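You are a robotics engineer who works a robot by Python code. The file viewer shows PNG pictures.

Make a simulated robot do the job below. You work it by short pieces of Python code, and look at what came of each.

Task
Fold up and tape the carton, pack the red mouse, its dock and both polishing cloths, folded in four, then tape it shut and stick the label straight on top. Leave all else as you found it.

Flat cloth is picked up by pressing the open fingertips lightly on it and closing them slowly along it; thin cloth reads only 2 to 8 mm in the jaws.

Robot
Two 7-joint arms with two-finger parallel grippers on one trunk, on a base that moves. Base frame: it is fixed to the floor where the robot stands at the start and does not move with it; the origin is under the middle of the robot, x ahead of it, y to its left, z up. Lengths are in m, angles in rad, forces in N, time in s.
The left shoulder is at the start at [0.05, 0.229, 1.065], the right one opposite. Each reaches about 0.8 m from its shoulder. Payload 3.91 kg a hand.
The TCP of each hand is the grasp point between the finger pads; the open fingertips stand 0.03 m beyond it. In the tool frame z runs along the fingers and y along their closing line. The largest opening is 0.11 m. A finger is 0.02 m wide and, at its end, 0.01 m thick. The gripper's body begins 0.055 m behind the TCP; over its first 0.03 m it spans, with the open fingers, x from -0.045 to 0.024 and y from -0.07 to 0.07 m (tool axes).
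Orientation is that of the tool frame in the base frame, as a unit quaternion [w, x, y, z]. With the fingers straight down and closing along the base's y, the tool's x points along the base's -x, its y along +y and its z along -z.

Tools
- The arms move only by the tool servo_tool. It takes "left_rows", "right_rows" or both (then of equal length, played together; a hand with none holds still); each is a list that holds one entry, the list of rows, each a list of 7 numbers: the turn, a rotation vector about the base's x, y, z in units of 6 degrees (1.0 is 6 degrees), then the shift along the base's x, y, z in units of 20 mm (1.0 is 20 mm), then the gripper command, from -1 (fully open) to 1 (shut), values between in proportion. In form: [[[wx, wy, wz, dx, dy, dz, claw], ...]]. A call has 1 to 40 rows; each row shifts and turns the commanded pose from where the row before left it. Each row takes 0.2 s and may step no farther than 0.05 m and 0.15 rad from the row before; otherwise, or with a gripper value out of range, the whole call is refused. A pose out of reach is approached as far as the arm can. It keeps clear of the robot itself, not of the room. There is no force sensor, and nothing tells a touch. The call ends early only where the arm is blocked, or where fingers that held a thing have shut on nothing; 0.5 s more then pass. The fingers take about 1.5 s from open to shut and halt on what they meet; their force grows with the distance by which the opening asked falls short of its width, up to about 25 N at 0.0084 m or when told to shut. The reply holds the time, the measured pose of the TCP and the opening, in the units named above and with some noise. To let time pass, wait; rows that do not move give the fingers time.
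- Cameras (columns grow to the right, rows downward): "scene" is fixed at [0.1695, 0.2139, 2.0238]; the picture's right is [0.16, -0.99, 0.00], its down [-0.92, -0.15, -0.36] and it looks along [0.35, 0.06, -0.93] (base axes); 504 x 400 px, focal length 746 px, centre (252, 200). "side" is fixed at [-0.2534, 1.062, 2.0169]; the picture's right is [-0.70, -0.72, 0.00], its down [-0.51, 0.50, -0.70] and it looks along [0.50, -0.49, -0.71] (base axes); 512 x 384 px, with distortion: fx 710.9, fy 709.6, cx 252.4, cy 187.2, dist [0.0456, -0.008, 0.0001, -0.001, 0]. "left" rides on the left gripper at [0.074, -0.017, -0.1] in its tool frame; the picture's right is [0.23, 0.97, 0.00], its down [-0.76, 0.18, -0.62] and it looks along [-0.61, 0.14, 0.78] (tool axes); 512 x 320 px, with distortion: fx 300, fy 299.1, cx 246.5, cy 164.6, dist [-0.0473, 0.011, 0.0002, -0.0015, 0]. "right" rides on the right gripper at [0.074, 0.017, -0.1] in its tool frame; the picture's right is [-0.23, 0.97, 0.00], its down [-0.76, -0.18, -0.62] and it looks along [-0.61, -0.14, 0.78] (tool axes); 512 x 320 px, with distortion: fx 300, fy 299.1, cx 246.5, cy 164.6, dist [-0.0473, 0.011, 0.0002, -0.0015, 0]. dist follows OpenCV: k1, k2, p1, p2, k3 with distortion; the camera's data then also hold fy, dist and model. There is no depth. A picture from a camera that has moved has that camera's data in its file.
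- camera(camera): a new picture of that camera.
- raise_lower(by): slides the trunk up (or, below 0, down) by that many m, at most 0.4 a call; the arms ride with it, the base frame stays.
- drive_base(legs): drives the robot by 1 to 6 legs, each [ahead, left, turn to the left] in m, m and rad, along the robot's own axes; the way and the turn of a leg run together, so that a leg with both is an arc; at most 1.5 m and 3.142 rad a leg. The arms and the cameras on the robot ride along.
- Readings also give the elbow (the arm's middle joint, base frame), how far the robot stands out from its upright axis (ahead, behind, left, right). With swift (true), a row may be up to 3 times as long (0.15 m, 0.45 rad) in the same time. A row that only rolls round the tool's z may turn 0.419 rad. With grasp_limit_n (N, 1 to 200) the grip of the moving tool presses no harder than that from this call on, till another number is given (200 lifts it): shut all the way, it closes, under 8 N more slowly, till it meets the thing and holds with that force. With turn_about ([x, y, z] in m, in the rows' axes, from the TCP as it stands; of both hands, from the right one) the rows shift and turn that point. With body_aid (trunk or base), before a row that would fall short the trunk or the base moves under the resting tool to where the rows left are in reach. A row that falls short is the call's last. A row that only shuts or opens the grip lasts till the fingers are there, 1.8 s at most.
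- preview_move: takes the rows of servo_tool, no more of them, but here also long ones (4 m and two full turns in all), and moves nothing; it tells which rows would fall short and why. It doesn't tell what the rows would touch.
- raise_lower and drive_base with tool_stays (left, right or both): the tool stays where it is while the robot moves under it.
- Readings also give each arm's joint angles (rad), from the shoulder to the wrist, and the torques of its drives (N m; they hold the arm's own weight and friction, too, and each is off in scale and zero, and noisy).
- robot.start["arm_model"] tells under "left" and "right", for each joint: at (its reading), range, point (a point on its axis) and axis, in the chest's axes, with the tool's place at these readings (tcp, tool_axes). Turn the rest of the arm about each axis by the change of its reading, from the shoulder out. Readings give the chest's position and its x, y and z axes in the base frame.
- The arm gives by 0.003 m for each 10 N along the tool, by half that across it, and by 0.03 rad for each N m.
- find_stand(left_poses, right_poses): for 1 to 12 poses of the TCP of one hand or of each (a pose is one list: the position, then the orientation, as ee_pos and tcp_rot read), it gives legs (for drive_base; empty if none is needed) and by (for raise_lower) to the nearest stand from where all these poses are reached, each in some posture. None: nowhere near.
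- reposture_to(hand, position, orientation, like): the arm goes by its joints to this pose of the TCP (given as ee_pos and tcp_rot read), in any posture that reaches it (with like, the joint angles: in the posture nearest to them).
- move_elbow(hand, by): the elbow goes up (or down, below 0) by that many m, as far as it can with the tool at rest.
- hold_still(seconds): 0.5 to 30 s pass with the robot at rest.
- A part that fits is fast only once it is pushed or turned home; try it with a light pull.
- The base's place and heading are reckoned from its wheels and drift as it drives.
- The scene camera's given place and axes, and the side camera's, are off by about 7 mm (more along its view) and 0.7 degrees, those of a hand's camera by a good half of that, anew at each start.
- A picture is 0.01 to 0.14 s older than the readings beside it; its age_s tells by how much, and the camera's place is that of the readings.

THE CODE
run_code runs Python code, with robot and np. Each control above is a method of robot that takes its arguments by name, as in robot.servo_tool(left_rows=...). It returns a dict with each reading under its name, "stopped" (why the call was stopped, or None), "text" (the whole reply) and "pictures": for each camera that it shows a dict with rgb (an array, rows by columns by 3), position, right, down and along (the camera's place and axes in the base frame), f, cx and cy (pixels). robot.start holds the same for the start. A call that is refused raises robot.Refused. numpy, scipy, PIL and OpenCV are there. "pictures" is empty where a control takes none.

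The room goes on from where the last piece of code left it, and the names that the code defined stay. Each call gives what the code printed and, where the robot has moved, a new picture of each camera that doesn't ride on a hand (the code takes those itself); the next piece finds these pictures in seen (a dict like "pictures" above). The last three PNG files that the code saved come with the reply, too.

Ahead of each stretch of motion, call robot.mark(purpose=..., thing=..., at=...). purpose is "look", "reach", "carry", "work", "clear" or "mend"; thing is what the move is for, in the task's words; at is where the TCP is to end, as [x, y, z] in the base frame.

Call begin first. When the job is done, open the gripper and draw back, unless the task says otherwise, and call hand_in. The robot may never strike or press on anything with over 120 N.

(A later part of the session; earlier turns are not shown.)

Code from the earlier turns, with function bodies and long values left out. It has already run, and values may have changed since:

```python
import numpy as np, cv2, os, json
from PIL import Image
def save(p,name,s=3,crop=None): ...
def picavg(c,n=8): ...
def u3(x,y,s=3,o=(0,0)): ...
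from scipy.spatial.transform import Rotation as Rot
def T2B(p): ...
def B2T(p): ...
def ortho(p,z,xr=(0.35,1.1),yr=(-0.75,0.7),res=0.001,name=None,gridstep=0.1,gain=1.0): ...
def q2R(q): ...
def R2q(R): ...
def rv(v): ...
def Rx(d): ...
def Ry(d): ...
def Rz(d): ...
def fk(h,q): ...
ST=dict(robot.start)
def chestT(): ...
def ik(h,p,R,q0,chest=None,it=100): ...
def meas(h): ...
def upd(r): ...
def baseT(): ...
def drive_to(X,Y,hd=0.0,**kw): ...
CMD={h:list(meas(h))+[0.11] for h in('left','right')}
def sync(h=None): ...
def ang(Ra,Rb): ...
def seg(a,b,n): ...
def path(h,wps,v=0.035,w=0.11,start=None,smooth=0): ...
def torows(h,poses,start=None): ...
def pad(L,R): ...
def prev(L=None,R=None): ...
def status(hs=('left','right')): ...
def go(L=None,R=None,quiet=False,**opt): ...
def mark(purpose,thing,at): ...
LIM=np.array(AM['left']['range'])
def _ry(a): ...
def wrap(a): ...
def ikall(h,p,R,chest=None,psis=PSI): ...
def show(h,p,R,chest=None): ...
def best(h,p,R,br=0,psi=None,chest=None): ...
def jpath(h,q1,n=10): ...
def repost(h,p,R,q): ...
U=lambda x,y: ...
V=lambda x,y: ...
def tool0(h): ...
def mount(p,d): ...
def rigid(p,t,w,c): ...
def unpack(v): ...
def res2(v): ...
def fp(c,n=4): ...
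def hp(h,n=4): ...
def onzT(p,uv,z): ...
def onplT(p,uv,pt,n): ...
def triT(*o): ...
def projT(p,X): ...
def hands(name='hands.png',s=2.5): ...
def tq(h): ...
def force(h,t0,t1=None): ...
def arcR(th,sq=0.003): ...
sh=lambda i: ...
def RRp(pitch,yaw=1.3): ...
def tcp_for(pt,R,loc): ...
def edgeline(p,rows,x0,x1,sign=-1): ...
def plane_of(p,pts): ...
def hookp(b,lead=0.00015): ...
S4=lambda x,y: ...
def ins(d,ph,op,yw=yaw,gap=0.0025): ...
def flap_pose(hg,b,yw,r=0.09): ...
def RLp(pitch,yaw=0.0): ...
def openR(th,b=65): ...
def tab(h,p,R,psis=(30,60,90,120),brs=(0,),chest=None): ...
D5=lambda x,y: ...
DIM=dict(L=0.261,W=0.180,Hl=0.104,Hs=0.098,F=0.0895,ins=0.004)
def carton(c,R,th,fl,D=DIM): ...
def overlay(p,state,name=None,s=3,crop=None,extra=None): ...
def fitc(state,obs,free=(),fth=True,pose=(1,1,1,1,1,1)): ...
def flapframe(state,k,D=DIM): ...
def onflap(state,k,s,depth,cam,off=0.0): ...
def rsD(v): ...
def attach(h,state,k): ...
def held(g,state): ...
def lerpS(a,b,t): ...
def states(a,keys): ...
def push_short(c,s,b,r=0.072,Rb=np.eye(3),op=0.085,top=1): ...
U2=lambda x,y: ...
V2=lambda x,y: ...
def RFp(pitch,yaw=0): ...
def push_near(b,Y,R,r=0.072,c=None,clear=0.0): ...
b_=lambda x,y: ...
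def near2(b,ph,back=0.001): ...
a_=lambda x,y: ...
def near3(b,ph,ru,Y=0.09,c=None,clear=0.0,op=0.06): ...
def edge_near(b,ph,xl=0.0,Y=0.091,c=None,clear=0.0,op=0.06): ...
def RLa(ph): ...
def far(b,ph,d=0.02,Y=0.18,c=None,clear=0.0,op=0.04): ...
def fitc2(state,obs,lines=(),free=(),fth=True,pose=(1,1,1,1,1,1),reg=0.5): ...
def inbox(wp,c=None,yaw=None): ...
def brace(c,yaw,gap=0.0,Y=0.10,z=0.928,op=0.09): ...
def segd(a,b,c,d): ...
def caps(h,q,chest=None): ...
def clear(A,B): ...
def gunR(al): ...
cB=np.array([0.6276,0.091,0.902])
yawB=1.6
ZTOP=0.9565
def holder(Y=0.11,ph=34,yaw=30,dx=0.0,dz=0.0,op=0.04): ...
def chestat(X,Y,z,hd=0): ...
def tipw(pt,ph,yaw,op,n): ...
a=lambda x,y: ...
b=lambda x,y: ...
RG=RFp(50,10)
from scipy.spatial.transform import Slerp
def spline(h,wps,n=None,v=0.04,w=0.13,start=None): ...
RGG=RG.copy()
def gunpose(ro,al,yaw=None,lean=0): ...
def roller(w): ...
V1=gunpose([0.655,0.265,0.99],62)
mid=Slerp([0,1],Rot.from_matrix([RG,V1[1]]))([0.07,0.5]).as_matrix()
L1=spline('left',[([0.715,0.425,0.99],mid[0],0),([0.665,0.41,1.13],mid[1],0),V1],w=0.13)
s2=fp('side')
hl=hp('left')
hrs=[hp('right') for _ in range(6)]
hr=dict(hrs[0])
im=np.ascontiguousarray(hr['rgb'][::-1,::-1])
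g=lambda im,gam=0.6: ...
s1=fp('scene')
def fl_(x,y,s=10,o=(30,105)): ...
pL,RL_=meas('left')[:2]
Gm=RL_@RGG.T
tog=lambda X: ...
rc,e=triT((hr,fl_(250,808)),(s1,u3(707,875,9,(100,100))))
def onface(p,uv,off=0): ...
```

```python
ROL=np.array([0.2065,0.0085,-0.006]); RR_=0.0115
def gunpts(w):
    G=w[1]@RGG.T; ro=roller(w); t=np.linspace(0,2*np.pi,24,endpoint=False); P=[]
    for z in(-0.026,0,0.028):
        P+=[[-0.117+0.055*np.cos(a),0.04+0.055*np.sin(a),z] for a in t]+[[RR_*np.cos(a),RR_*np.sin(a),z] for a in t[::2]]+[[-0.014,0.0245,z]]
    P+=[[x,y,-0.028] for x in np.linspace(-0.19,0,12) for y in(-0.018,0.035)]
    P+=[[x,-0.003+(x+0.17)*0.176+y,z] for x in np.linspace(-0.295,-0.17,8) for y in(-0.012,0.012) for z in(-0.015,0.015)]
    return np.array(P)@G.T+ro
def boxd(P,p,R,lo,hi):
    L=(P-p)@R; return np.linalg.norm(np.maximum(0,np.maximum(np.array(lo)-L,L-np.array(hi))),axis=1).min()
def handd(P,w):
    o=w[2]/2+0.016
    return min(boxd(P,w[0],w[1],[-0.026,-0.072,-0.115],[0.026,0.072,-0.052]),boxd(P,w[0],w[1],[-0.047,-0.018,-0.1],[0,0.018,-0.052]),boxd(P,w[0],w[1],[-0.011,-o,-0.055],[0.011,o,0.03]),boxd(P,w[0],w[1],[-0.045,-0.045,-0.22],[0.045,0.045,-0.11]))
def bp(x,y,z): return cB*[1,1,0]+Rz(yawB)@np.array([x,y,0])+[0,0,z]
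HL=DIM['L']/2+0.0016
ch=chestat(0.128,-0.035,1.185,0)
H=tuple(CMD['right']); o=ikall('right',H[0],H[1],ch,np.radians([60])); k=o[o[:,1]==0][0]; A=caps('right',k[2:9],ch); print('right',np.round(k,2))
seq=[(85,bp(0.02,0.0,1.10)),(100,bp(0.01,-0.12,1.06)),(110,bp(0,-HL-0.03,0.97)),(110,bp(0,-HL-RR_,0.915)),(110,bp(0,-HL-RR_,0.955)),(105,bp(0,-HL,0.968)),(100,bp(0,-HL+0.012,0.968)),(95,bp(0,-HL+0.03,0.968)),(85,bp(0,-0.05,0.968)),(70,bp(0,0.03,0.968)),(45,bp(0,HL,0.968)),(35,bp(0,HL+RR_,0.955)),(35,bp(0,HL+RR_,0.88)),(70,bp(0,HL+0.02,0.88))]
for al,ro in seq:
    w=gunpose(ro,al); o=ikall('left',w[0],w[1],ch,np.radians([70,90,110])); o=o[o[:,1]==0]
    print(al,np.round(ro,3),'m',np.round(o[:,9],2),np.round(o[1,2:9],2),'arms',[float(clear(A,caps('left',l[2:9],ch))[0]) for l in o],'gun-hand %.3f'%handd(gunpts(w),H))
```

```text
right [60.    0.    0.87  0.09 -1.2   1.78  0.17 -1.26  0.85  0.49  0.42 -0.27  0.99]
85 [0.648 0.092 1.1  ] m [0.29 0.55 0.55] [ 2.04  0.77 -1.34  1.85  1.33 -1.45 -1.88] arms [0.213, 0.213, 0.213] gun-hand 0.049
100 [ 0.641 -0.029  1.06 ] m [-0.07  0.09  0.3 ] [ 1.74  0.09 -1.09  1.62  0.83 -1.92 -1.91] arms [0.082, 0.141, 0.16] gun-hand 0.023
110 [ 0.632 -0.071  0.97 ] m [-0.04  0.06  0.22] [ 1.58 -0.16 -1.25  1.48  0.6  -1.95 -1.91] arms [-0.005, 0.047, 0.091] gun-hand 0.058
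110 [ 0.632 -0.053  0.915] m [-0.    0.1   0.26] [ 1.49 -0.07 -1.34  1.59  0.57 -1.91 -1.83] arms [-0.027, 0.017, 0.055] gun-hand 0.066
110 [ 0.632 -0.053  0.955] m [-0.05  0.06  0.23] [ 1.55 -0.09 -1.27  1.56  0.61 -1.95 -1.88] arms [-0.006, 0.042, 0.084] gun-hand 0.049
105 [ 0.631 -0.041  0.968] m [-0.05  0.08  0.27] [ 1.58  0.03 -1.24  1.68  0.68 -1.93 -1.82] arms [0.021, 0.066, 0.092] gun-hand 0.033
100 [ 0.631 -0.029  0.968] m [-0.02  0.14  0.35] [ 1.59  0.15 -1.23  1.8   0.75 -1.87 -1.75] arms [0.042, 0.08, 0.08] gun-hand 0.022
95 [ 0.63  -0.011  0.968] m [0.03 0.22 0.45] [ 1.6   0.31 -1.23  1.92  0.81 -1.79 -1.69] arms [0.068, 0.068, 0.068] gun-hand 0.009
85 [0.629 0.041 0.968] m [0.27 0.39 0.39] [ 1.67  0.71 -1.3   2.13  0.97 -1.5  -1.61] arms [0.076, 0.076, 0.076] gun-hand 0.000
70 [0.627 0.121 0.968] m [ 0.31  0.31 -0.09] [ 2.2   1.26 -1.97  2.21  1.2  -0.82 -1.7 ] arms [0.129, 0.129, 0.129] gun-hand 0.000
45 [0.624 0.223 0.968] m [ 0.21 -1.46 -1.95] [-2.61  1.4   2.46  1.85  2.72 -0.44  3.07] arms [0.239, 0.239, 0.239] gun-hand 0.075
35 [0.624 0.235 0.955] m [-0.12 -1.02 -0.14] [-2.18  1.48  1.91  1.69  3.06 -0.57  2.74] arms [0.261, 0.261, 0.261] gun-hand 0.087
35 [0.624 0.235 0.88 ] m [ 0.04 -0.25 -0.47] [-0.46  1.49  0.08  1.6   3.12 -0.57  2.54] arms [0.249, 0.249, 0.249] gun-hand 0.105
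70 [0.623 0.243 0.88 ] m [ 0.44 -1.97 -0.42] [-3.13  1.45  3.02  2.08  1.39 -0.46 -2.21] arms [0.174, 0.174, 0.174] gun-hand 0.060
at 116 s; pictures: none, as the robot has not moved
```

```python
def simL(ws,ch,q0,A=None,every=3,h='left'):
    q=np.array(q0); out=[]
    for i,w in enumerate(ws):
        q,e,el=ik(h,w[0],w[1],q,ch); m=np.minimum(q-LIM[:,0],LIM[:,1]-q).min()
        if every and (i%every==0 or i==len(ws)-1): print(i,np.round(w[0],3),np.round(q,2),'m %.2f e %.4f'%(m,e),np.round(el,2),clear(A,caps(h,q,ch)) if A else '')
        out.append((m,e))
    return q,np.array(out)
for Yb in(0.0946,0.05,0.01):
    ch=chestat(0.128,Yb,1.185,0)
    o=ikall('right',H[0],H[1],ch,np.radians([60])); k=o[o[:,1]==0][0]; A=caps('right',k[2:9],ch); print('== base',Yb,'right',np.round(k[2:],2))
    for al,ro in seq[1:5]+seq[-5:]:
        w=gunpose(ro,al); o=ikall('left',w[0],w[1],ch,np.radians([50,70,90,110,130])); o0=o[o[:,1]==0]; o1=o[o[:,1]==1]
        print(al,np.round(ro,3),'m',np.round(o0[:,9],2),np.round(o0[2,2:9],2),'arms',[float(clear(A,caps('left',l[2:9],ch))[0]) for l in o0[2:]],'br1',np.round(o1[:,9],2))
```

```text
== base 0.0946 right [ 0.76  0.47 -1.05  2.07  0.32 -1.19  0.74  0.44  0.38 -0.26  0.99]
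100 [ 0.641 -0.029  1.06 ] m [-0.17 -0.04  0.07  0.14  0.16] [ 1.77 -0.33 -1.08  1.14  0.65 -1.85 -1.95] arms [0.145, 0.16, 0.16] br1 [-0.21 -0.04  0.07  0.14  0.16]
110 [ 0.632 -0.071  0.97 ] m [-0.38 -0.3  -0.24 -0.21 -0.21] [ 1.66 -0.64 -1.21  0.77  0.5  -1.74 -2.  ] arms [0.065, 0.087, 0.107] br1 [-0.38 -0.3  -0.24 -0.21 -0.21]
110 [ 0.632 -0.053  0.915] m [-0.26 -0.18 -0.12 -0.1  -0.12] [ 1.53 -0.53 -1.33  0.98  0.49 -1.76 -1.9 ] arms [0.026, 0.049, 0.068] br1 [-0.26 -0.18 -0.12 -0.1  -0.12]
110 [ 0.632 -0.053  0.955] m [-0.3  -0.21 -0.14 -0.11 -0.12] [ 1.6  -0.54 -1.26  0.94  0.5  -1.78 -1.95] arms [0.054, 0.078, 0.094] br1 [-0.3  -0.21 -0.14 -0.11 -0.12]
70 [0.627 0.121 0.968] m [0.31 0.31 0.31 0.31 0.26] [ 1.66  0.84 -1.37  2.2   0.93 -1.23 -1.4 ] arms [0.129, 0.129, 0.129] br1 [0.31 0.31 0.31 0.31 0.26]
45 [0.624 0.223 0.968] m [ 0.35  0.35 -0.22 -0.57 -0.43] [ 2.7   1.45 -2.78  2.16  1.4  -0.25 -1.83] arms [0.239, 0.239, 0.239] br1 [ 0.35  0.35 -0.22 -0.57 -0.43]
35 [0.624 0.235 0.955] m [ 0.46  0.46 -1.96 -0.45 -0.36] [-3.11  1.54  2.86  2.05  2.73 -0.14  3.09] arms [0.261, 0.261, 0.261] br1 [ 0.46  0.46 -1.96 -0.45 -0.36]
35 [0.624 0.235 0.88 ] m [ 0.39  0.25 -0.1  -0.33 -0.54] [ 0.34  1.47 -0.75  1.96 -2.96 -0.14  2.32] arms [0.249, 0.249, 0.249] br1 [ 0.55  0.55  0.55 -0.33 -0.54]
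70 [0.623 0.243 0.88 ] m [ 0.25  0.25  0.25 -0.01 -0.34] [ 1.7   1.29 -1.75  2.26  0.82 -0.77 -1.54] arms [0.174, 0.174, 0.174] br1 [ 0.25  0.25  0.25 -0.01 -0.34]
== base 0.05 right [ 0.81  0.34 -1.11  1.99  0.25 -1.23  0.79  0.53  0.4  -0.27  0.98]
100 [ 0.641 -0.029  1.06 ] m [-0.06 -0.    0.11  0.28  0.32] [ 1.75 -0.18 -1.09  1.34  0.71 -1.9  -1.93] arms [0.142, 0.16, 0.16] br1 [-0.26 -0.    0.11  0.28  0.32]
110 [ 0.632 -0.071  0.97 ] m [-0.23 -0.12 -0.05 -0.01 -0.01] [ 1.61 -0.45 -1.24  1.08  0.53 -1.85 -1.95] arms [0.054, 0.087, 0.115] br1 [-0.23 -0.12 -0.05 -0.01 -0.01]
110 [ 0.632 -0.053  0.915] m [-0.12 -0.02  0.05  0.07  0.05] [ 1.5  -0.36 -1.34  1.23  0.51 -1.84 -1.86] arms [0.021, 0.051, 0.068] br1 [-0.12 -0.11  0.05  0.07  0.05]
110 [ 0.632 -0.053  0.955] m [-0.16 -0.05  0.03  0.06  0.06] [ 1.57 -0.37 -1.27  1.2   0.54 -1.87 -1.92] arms [0.047, 0.079, 0.094] br1 [-0.16 -0.09  0.03  0.06  0.06]
70 [0.627 0.121 0.968] m [0.28 0.28 0.28 0.28 0.05] [ 1.76  1.01 -1.48  2.23  1.01 -1.1  -1.48] arms [0.129, 0.129, 0.129] br1 [0.28 0.28 0.28 0.28 0.05]
45 [0.624 0.223 0.968] m [ 0.44  0.44 -1.83 -0.37 -0.3 ] [-2.98  1.44  2.88  2.07  2.05 -0.25 -2.51] arms [0.239, 0.239, 0.239] br1 [ 0.44  0.44 -1.83 -0.37 -0.3 ]
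35 [0.624 0.235 0.955] m [ 0.44  0.24 -1.16 -0.28 -0.26] [-2.31  1.51  2.06  1.94  2.97 -0.29  2.85] arms [0.261, 0.261, 0.261] br1 [ 0.57  0.57 -1.16 -0.28 -0.26]
35 [0.624 0.235 0.88 ] m [ 0.2  -0.05 -0.25 -0.53 -0.44] [-0.13  1.49 -0.27  1.86 -3.11 -0.29  2.47] arms [0.249, 0.249, 0.249] br1 [ 0.65  0.65  0.65 -0.53 -0.44]
70 [0.623 0.243 0.88 ] m [ 0.29  0.29  0.29 -0.29 -0.54] [ 2.    1.39 -2.06  2.22  0.95 -0.64 -1.7 ] arms [0.174, 0.174, 0.174] br1 [ 0.29  0.29  0.29 -0.29 -0.54]
== base 0.01 right [ 0.84  0.22 -1.16  1.9   0.21 -1.26  0.82  0.62  0.41 -0.27  0.99]
100 [ 0.641 -0.029  1.06 ] m [-0.1  -0.05  0.09  0.28  0.45] [ 1.74 -0.05 -1.09  1.48  0.76 -1.92 -1.91] arms [0.141, 0.16, 0.16] br1 [-0.24 -0.05  0.09  0.28  0.45]
110 [ 0.632 -0.071  0.97 ] m [-0.11  0.01  0.09  0.14  0.13] [ 1.59 -0.31 -1.25  1.29  0.56 -1.91 -1.93] arms [0.049, 0.089, 0.113] br1 [-0.11 -0.07  0.09  0.14  0.13]
110 [ 0.632 -0.053  0.915] m [-0.01  0.04  0.13  0.21  0.18] [ 1.49 -0.22 -1.34  1.42  0.54 -1.88 -1.84] arms [0.018, 0.053, 0.067] br1 [-0.12 -0.08  0.13  0.21  0.18]
110 [ 0.632 -0.053  0.955] m [-0.05  0.    0.09  0.2   0.19] [ 1.56 -0.24 -1.28  1.39  0.57 -1.92 -1.9 ] arms [0.044, 0.081, 0.094] br1 [-0.12 -0.06  0.09  0.2   0.19]
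70 [0.627 0.121 0.968] m [ 0.28  0.28  0.28  0.22 -0.16] [ 1.91  1.14 -1.66  2.23  1.09 -0.97 -1.56] arms [0.129, 0.129, 0.129] br1 [ 0.28  0.28  0.28  0.22 -0.16]
45 [0.624 0.223 0.968] m [ 0.54  0.46 -1.57 -0.25 -0.21] [-2.73  1.42  2.6   1.98  2.47 -0.32 -2.95] arms [0.239, 0.239, 0.239] br1 [ 0.54  0.54 -1.57 -0.25 -0.21]
35 [0.624 0.235 0.955] m [ 0.28  0.04 -1.04 -0.19 -0.19] [-2.2   1.48  1.94  1.83  3.03 -0.42  2.78] arms [0.261, 0.261, 0.261] br1 [ 0.68  0.68 -1.04 -0.19 -0.19]
35 [0.624 0.235 0.88 ] m [ 0.06 -0.07 -0.27 -0.51 -0.39] [-0.4   1.49  0.01  1.75  3.13 -0.42  2.51] arms [0.249, 0.249, 0.249] br1 [ 0.77  0.77  0.75 -0.51 -0.39]
70 [0.623 0.243 0.88 ] m [ 0.35  0.35 -0.02 -0.53 -0.47] [ 2.51  1.45 -2.59  2.16  1.12 -0.54 -1.91] arms [0.174, 0.174, 0.174] br1 [ 0.35  0.35 -0.02 -0.53 -0.47]
at 116 s; pictures: none, as the robot has not moved
```

```python
mark('carry','tape gun',gunpose(bp(0,-HL-0.03,0.93),110)[0])
r=upd(robot.move_elbow(hand='right',by=-0.24)); print(r['stopped'],r['time']); status()
b,h=baseT(); print(b,h)
r=drive_to(b[0],b[1]-0.085,h,tool_stays='right'); print(r['stopped'],r['time'],baseT())
keep=list(CMD['right']); sync(); CMD['right']=keep; CMD['left'][2]=0.0; status()
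hr=hp('right'); s1=fp('scene')
save(np.ascontiguousarray(hr['rgb'][::-1,::-1]),'b.png',2.5); overlay(s1,(cB,Rz(yawB),88.8,{'A+':92,'D+':92,'B+':90,'C+':90}),'a.png',4,(150,110,400,320));
```

```text
None 118.2
left p [0.643  0.3682 1.174 ] err mm [-1.2  0.2  0.6] deg 0.1 w 0.022 q [1.641, 1.326, -1.356, 2.056, 1.377, -0.819, -1.958] elb [0.27 0.62 1.2 ]
right p [0.611  0.09   0.9799] err mm [0.1 0.1 2.3] deg 0.5 w 0.04 q [0.84, 0.524, -1.134, 2.084, 0.321, -1.161, 0.833] elb [ 0.39 -0.27  1.01]
[0.1316 0.093 ] 0.008197166630694641
None 120.7 (array([0.1276, 0.0078]), np.float64(0.006197166630694639))
left p [0.6437 0.2833 1.1737] err mm [0. 0. 0.] deg 0.0 w 0.022 q [1.641, 1.326, -1.356, 2.056, 1.375, -0.819, -1.958] elb [0.27 0.54 1.2 ]
right p [0.6115 0.0903 0.9795] err mm [0.6 0.4 1.9] deg 0.3 w 0.04 q [0.869, 0.243, -1.187, 1.908, 0.215, -1.253, 0.862] elb [ 0.42 -0.27  0.99]
at 121 s; pictures: scene, side, b.png, a.png
```

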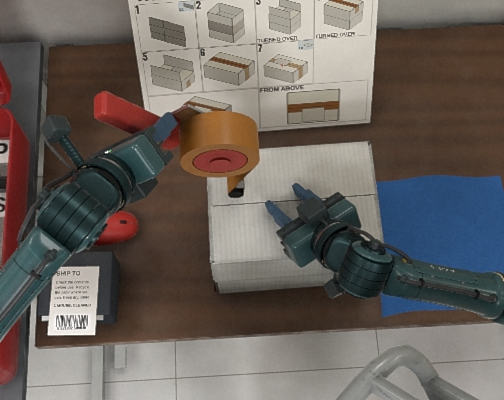

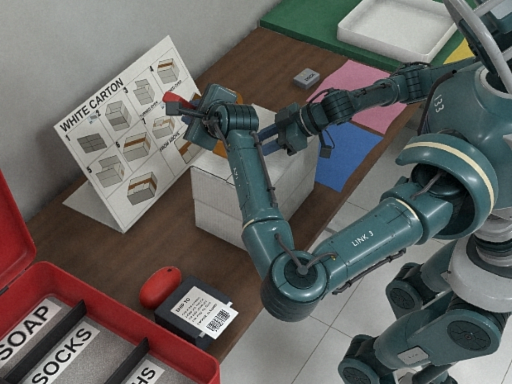

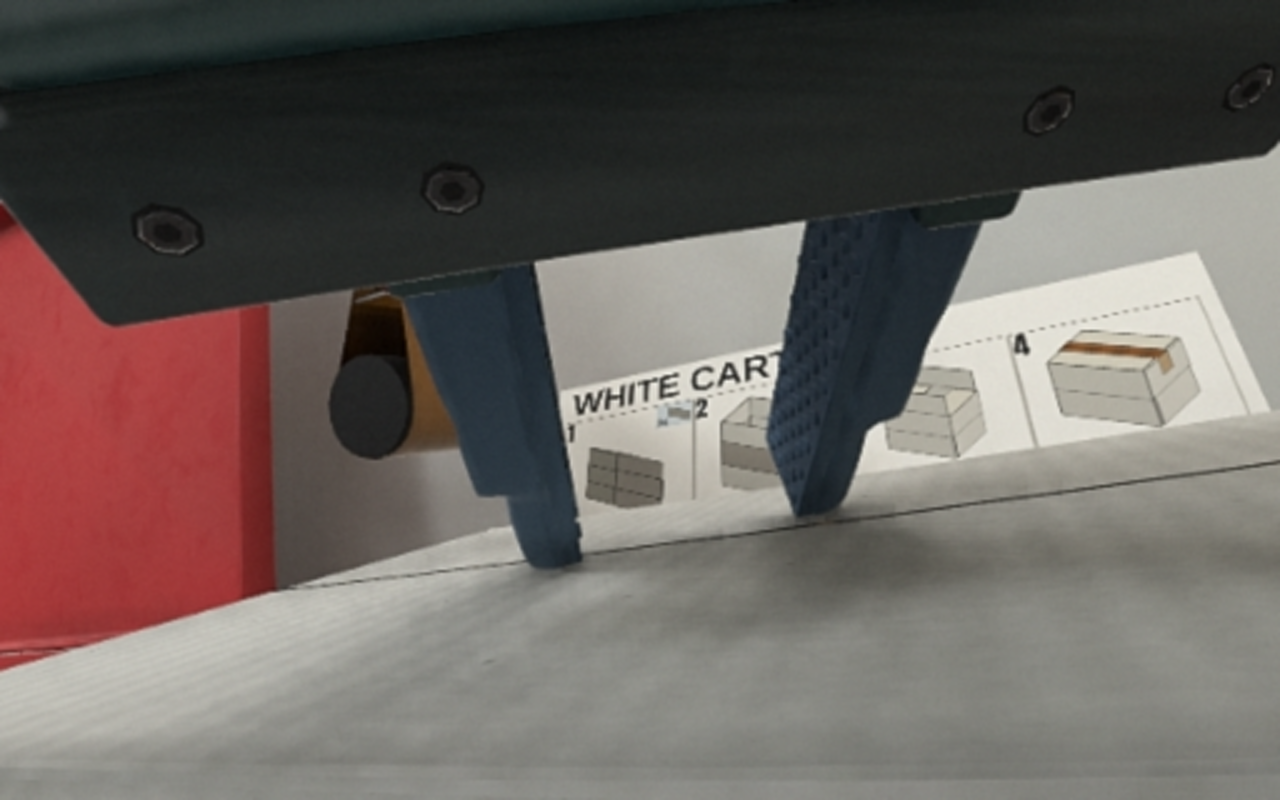

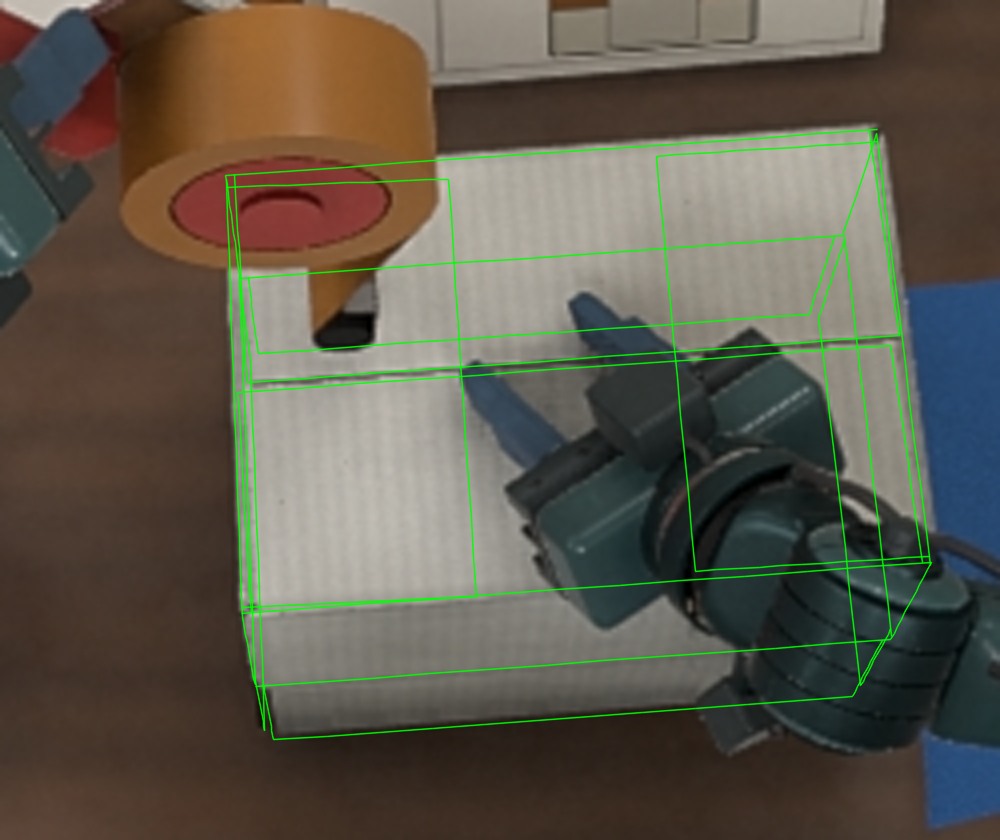

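```python
ZS=0.915
L1=spline('left',[gunpose([0.688,0.115,1.025],76),gunpose([0.685,-0.005,1.03],98),gunpose([0.65,-0.072,0.99],107),gunpose(bp(0,-HL-RR_-0.016,ZS),110)],v=0.035)
print(min(handd(gunpts(w),CMD['right']) for w in L1))
A=caps('right',ST['right_joint angles']); simL(L1,None,ST['left_joint angles'],A); prev(L1,None)
```

```text
0.03274361348921586
0 [0.658 0.254 1.192] [ 1.69  1.19 -1.35  2.02  1.31 -0.94 -1.89] m 0.50 e 0.0001 [0.31 0.52 1.21] (np.float64(0.201), 'motor', 'fing')
3 [0.68  0.162 1.225] [ 1.83  0.82 -1.38  1.89  1.17 -1.22 -1.78] m 0.62 e 0.0000 [0.39 0.45 1.25] (np.float64(0.181), 'motor', 'fing')
6 [0.68  0.056 1.233] [ 1.92  0.44 -1.46  1.72  1.11 -1.42 -1.71] m 0.59 e 0.0000 [0.45 0.36 1.29] (np.float64(0.149), 'wrist', 'motor')
9 [ 0.677 -0.047  1.233] [ 1.99  0.05 -1.53  1.42  1.11 -1.53 -1.76] m 0.45 e 0.0000 [0.46 0.24 1.31] (np.float64(0.15), 'wrist', 'motor')
12 [ 0.643 -0.126  1.183] [ 1.96 -0.23 -1.61  1.26  1.09 -1.6  -1.71] m 0.17 e 0.0000 [0.45 0.15 1.3 ] (np.float64(0.121), 'wrist', 'fore')
14 [ 0.628 -0.132  1.112] [ 1.87 -0.27 -1.71  1.34  1.03 -1.6  -1.59] m 0.13 e 0.0000 [0.46 0.14 1.27] (np.float64(0.07), 'fore', 'motor')
every row is in reach
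at 121 s; pictures: scene, side
```

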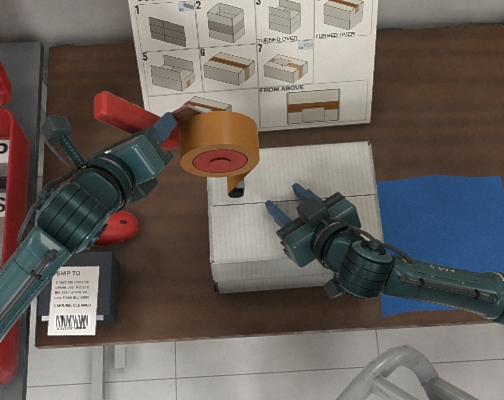

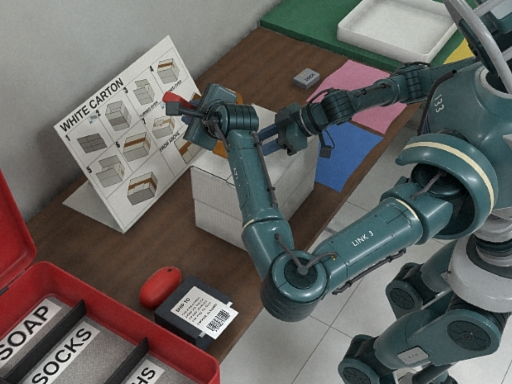

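```python
mark('carry','tape gun',L1[-1][0]); go(L1,None); status(['right'])
def gunsegs(w):
    G=w[1]@RGG.T; ro=roller(w); t=np.linspace(0,2*np.pi,17); S=[]
    for c,r,z in(((0,0),RR_,0.026),((0,0),RR_,-0.026),((-0.1175,0.041),0.054,0.025)):
        P=np.array([[c[0]+r*np.cos(a),c[1]+r*np.sin(a),z] for a in t])@G.T+ro; S+=list(zip(P,P[1:]))
    S.append((ro+G@[-0.014,0.0245,0.026],ro+G@[-0.014,0.0245,-0.026]))
    return S
def closed(c=None,yaw=None): return (cB if c is None else c,Rz(yawB if yaw is None else yaw),88.8,{'A+':90,'D+':90,'B+':90,'C+':90})
def look(crop1=(280,90,480,290),crop2=(180,20,380,220),gun=True,box=True,hands_=True):
    global s1,s2,hl,hr
    s1=fp('scene'); s2=fp('side'); hl=hp('left'); hr=hp('right'); ex=gunsegs(meas('left')) if gun else None
    Image.fromarray(np.hstack([overlay(s1,closed() if box else None,None,4,crop1,extra=ex),overlay(s2,closed() if box else None,None,4,crop2,extra=ex)])).save('a.png')
    if hands_: Image.fromarray(np.vstack([overlay(hl,None,None,2),overlay(hr,None,None,2)[::-1,::-1]])).save('b.png')
look(); t0=tq('left')
```

```text
t 124.1 chest z 1.1848
left p [ 0.6275 -0.1325  1.1115] err mm [-0.3 -0.9 -0.5] deg 0.4 w 0.022 q [1.876, -0.269, -1.721, 1.34, 1.042, -1.592, -1.576] elb [0.46 0.14 1.27]
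right p [0.6112 0.0901 0.9812] err mm [0.3 0.2 3.6] deg 0.8 w 0.04 q [0.867, 0.243, -1.187, 1.911, 0.208, -1.251, 0.862] elb [ 0.42 -0.27  0.99]
at 124 s; pictures: scene, side, a.png, b.png
```

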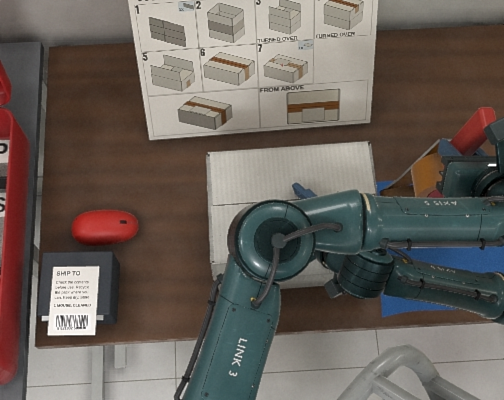

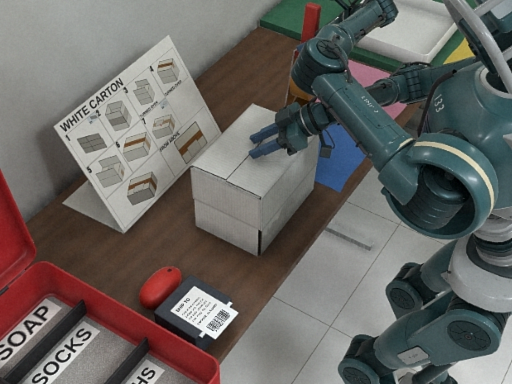

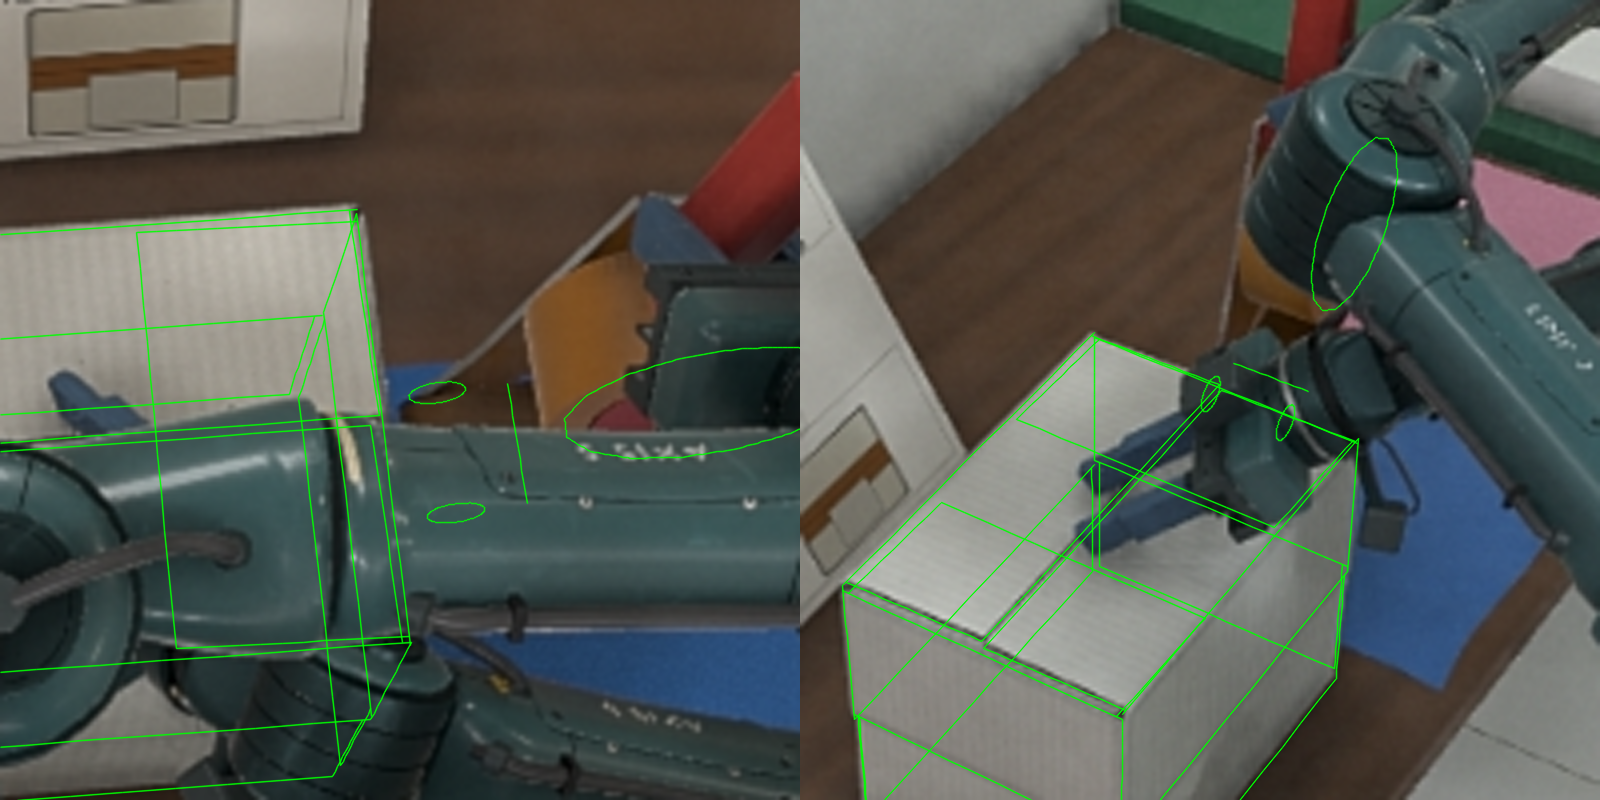

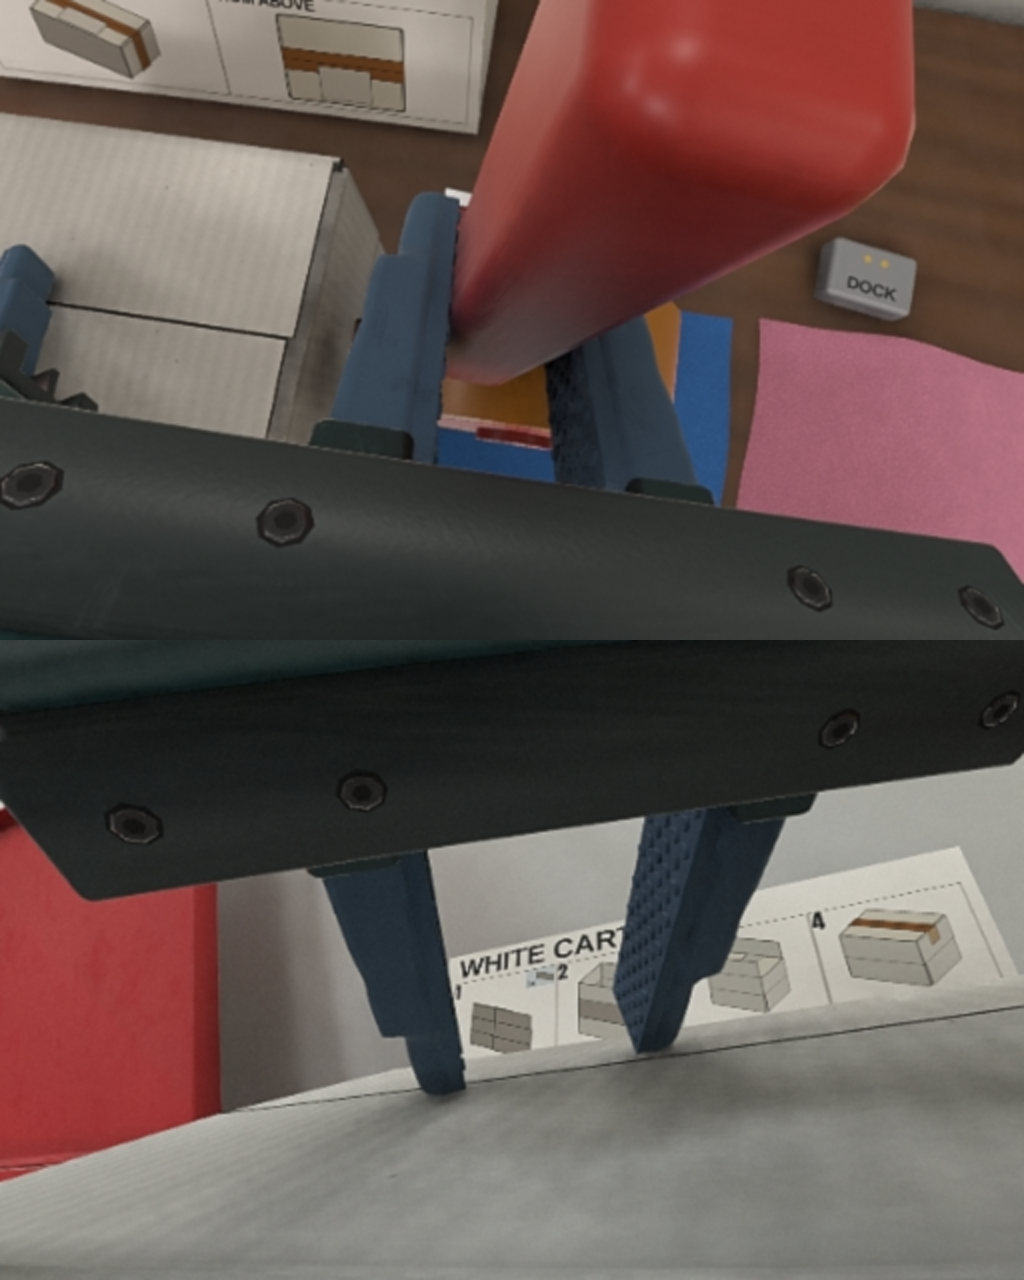

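```python
print('seam end',onzT(hl,U2(290,338),ZTOP),'model',bp(0,-0.127,ZTOP))
print('wall top edge',onzT(hl,U2(304,341),0.951),onzT(hl,U2(281,440),0.951),'model',bp(0,-HL,0.951))
print('corner',triT((hl,U2(334,158)),(s1,u3(352,206,4,(280,90)))),triT((hl,U2(334,158)),(s2,u3(1092-800,333,4,(180,20)))))
print('roller',roller(meas('left')))
overlay(hl,closed(),'b.png',2.5,extra=gunsegs(meas('left')));
```

```text
seam end [ 0.6361 -0.0336  0.9565] model [ 0.6311 -0.036   0.9565]
wall top edge [ 0.6366 -0.0384  0.951 ] [ 0.59   -0.0393  0.951 ] model [ 0.6313 -0.0412  0.951 ]
corner (array([ 0.7215, -0.0354,  0.9644]), array([0.0027, 0.0027])) (array([ 0.723 , -0.0341,  0.959 ]), array([0.0036, 0.0036]))
roller [ 0.6317 -0.0711  0.9141]
at 124 s; pictures: b.png
```

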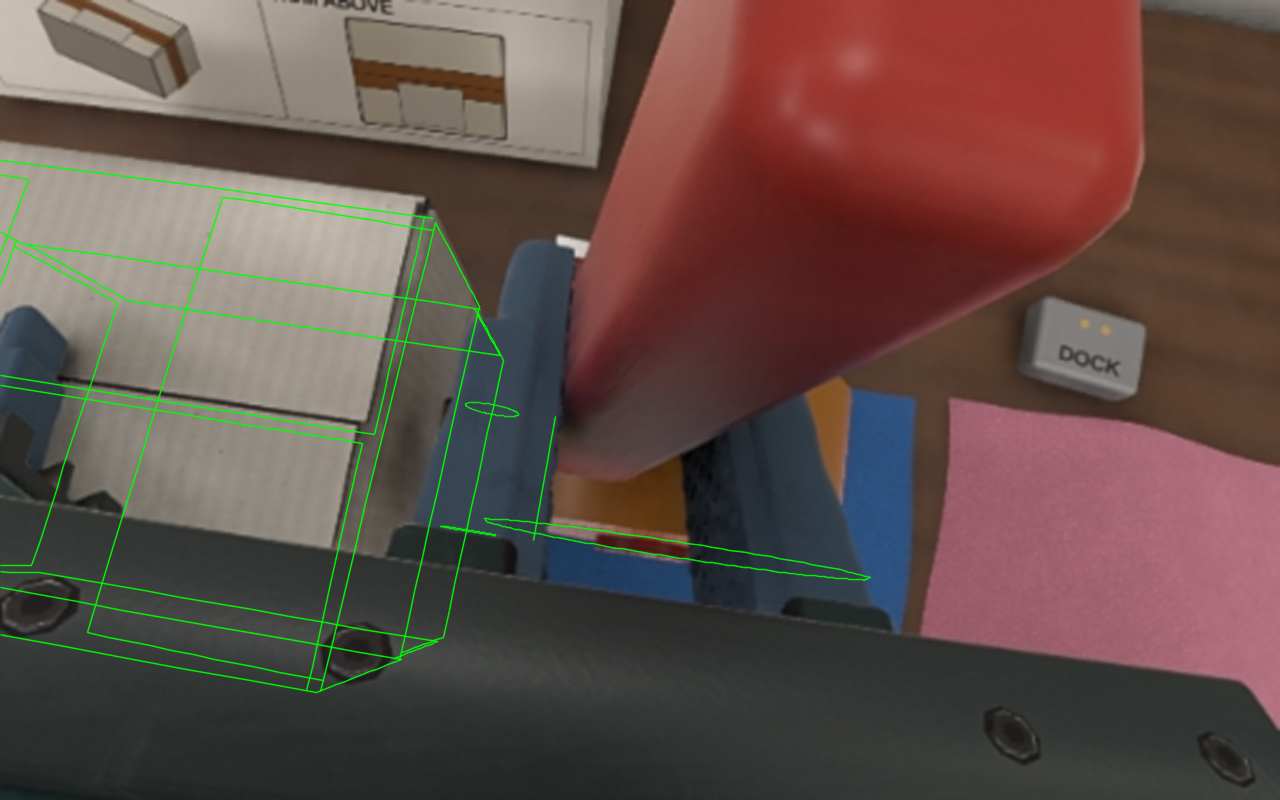

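```python
mark('work','tape',gunpose(bp(0.003,-HL-RR_,ZS),110)[0])
go(path('left',[gunpose(bp(0.003,-HL-RR_-0.006,ZS),110)+(2,)]),None); t0=tq('left'); tr0=tq('right')
for d in(-0.002,0.002):
    go(path('left',[gunpose(bp(0.003,-HL-RR_+d,ZS),110)+(1,)]),None); print('F left',np.round(force('left',t0),1),'right',np.round(force('right',tr0),1))
look(); overlay(hl,closed(),'b.png',2.5);
```

```text
t 125.0 chest z 1.1847
left p [ 0.6306 -0.1224  1.1116] err mm [ 0.1 -0.9 -0.4] deg 0.1 w 0.022 q [1.878, -0.239, -1.724, 1.37, 1.04, -1.59, -1.58] elb [0.46 0.15 1.27]
t 125.6 chest z 1.1847
left p [ 0.6311 -0.1186  1.1121] err mm [ 0.7 -1.2  0.1] deg 0.9 w 0.022 q [1.876, -0.218, -1.721, 1.393, 1.037, -1.585, -1.567] elb [0.46 0.16 1.27]
F left [ 0.2 -2.4  0.3] right [-0.2 -0.   0. ]
t 126.1 chest z 1.1847
left p [ 0.6305 -0.1144  1.1121] err mm [ 0.2 -0.9  0.1] deg 0.6 w 0.022 q [1.878, -0.208, -1.721, 1.41, 1.037, -1.59, -1.567] elb [0.46 0.16 1.27]
F left [ 1.5 -1.9 -1.2] right [-0.1  0.1  0.1]
at 126 s; pictures: scene, side, a.png, b.png
```

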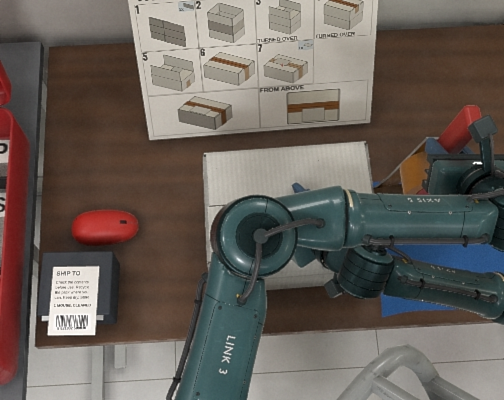

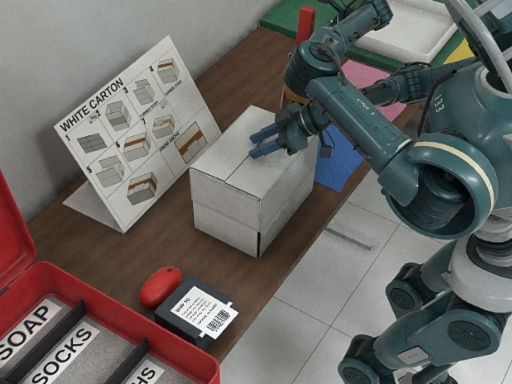

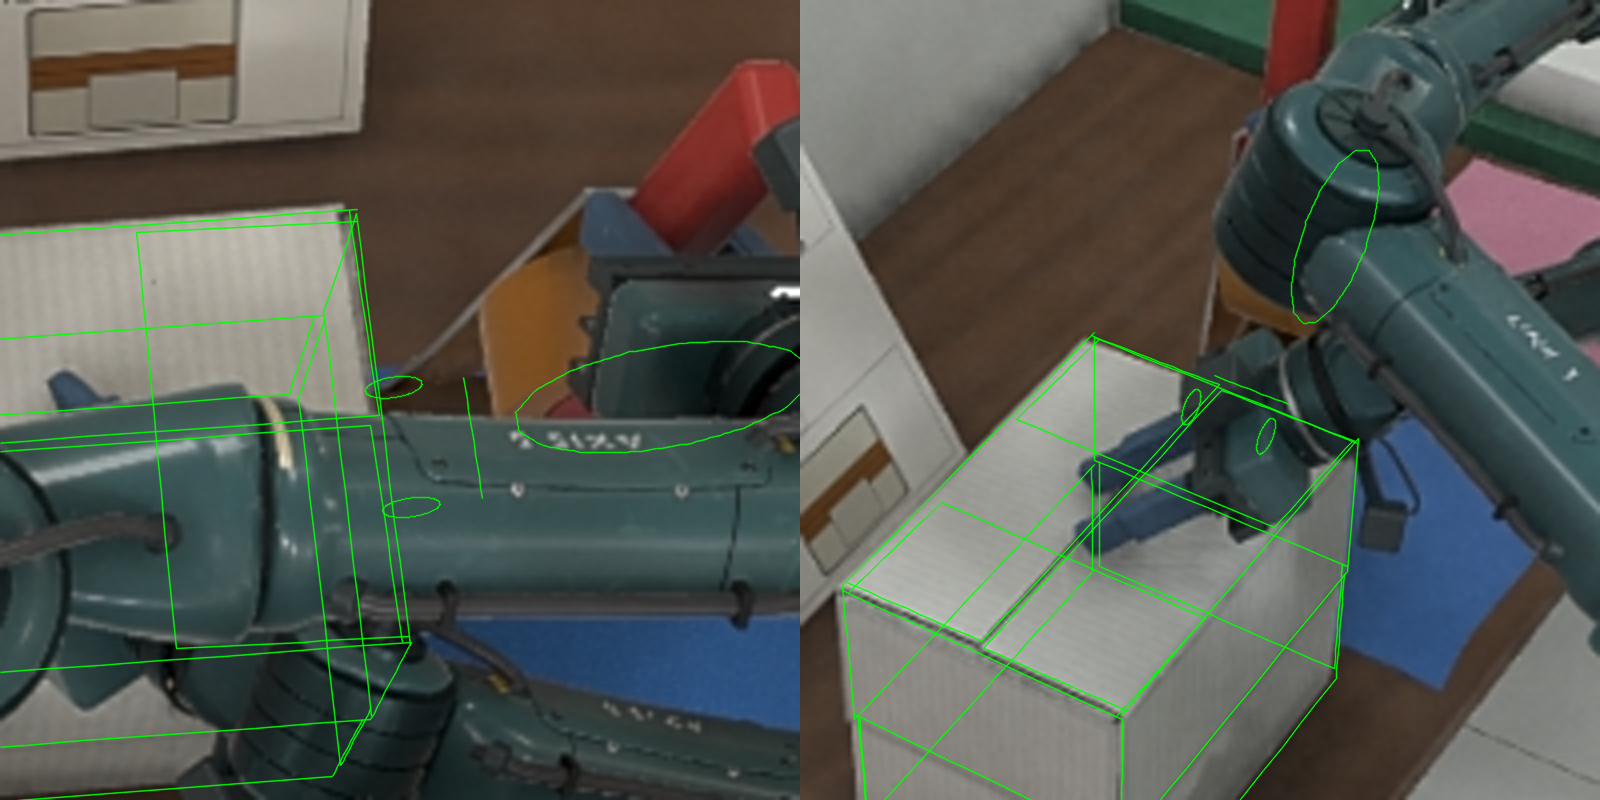

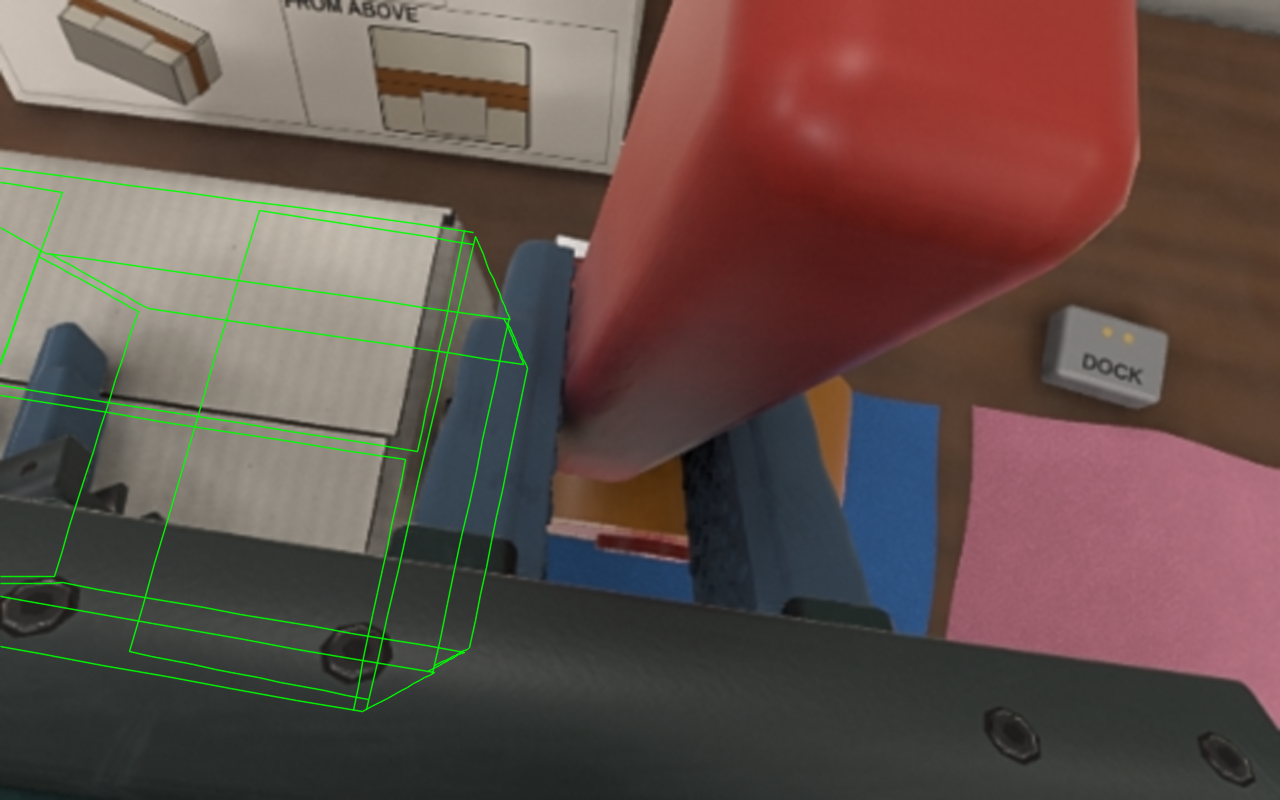

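```python
cB=cB+[0,0.0035,0]
YW=-HL-RR_-0.0015   # roller centre in box axes when it just presses the wall
for z in(0.93,0.948):
    go(path('left',[gunpose(bp(0.003,YW,z),110)+(2,)]),None); print('F left',np.round(force('left',t0),1),'right',np.round(force('right',tr0),1))
status(['right']); look(); overlay(hl,None,'b.png',2.5);
```

```text
t 126.8 chest z 1.1847
left p [ 0.6306 -0.1148  1.1276] err mm [ 0.2 -1.4  0.6] deg 0.5 w 0.022 q [1.901, -0.204, -1.696, 1.398, 1.054, -1.602, -1.593] elb [0.46 0.16 1.28]
F left [ 0.2 -1.8 -0.8] right [-0.   0.   0.2]
t 127.7 chest z 1.1847
left p [ 0.6297 -0.1147  1.1455] err mm [-0.7 -1.3  0.5] deg 0.5 w 0.022 q [1.927, -0.201, -1.669, 1.388, 1.073, -1.618, -1.621] elb [0.46 0.16 1.29]
F left [-1.3 -1.7  0.2] right [0.5 0.5 0. ]
right p [0.6113 0.0899 0.9813] err mm [0.4 0.  3.7] deg 0.9 w 0.04 q [0.869, 0.243, -1.187, 1.911, 0.209, -1.251, 0.862] elb [ 0.42 -0.27  0.99]
at 128 s; pictures: scene, side, a.png, b.png
```

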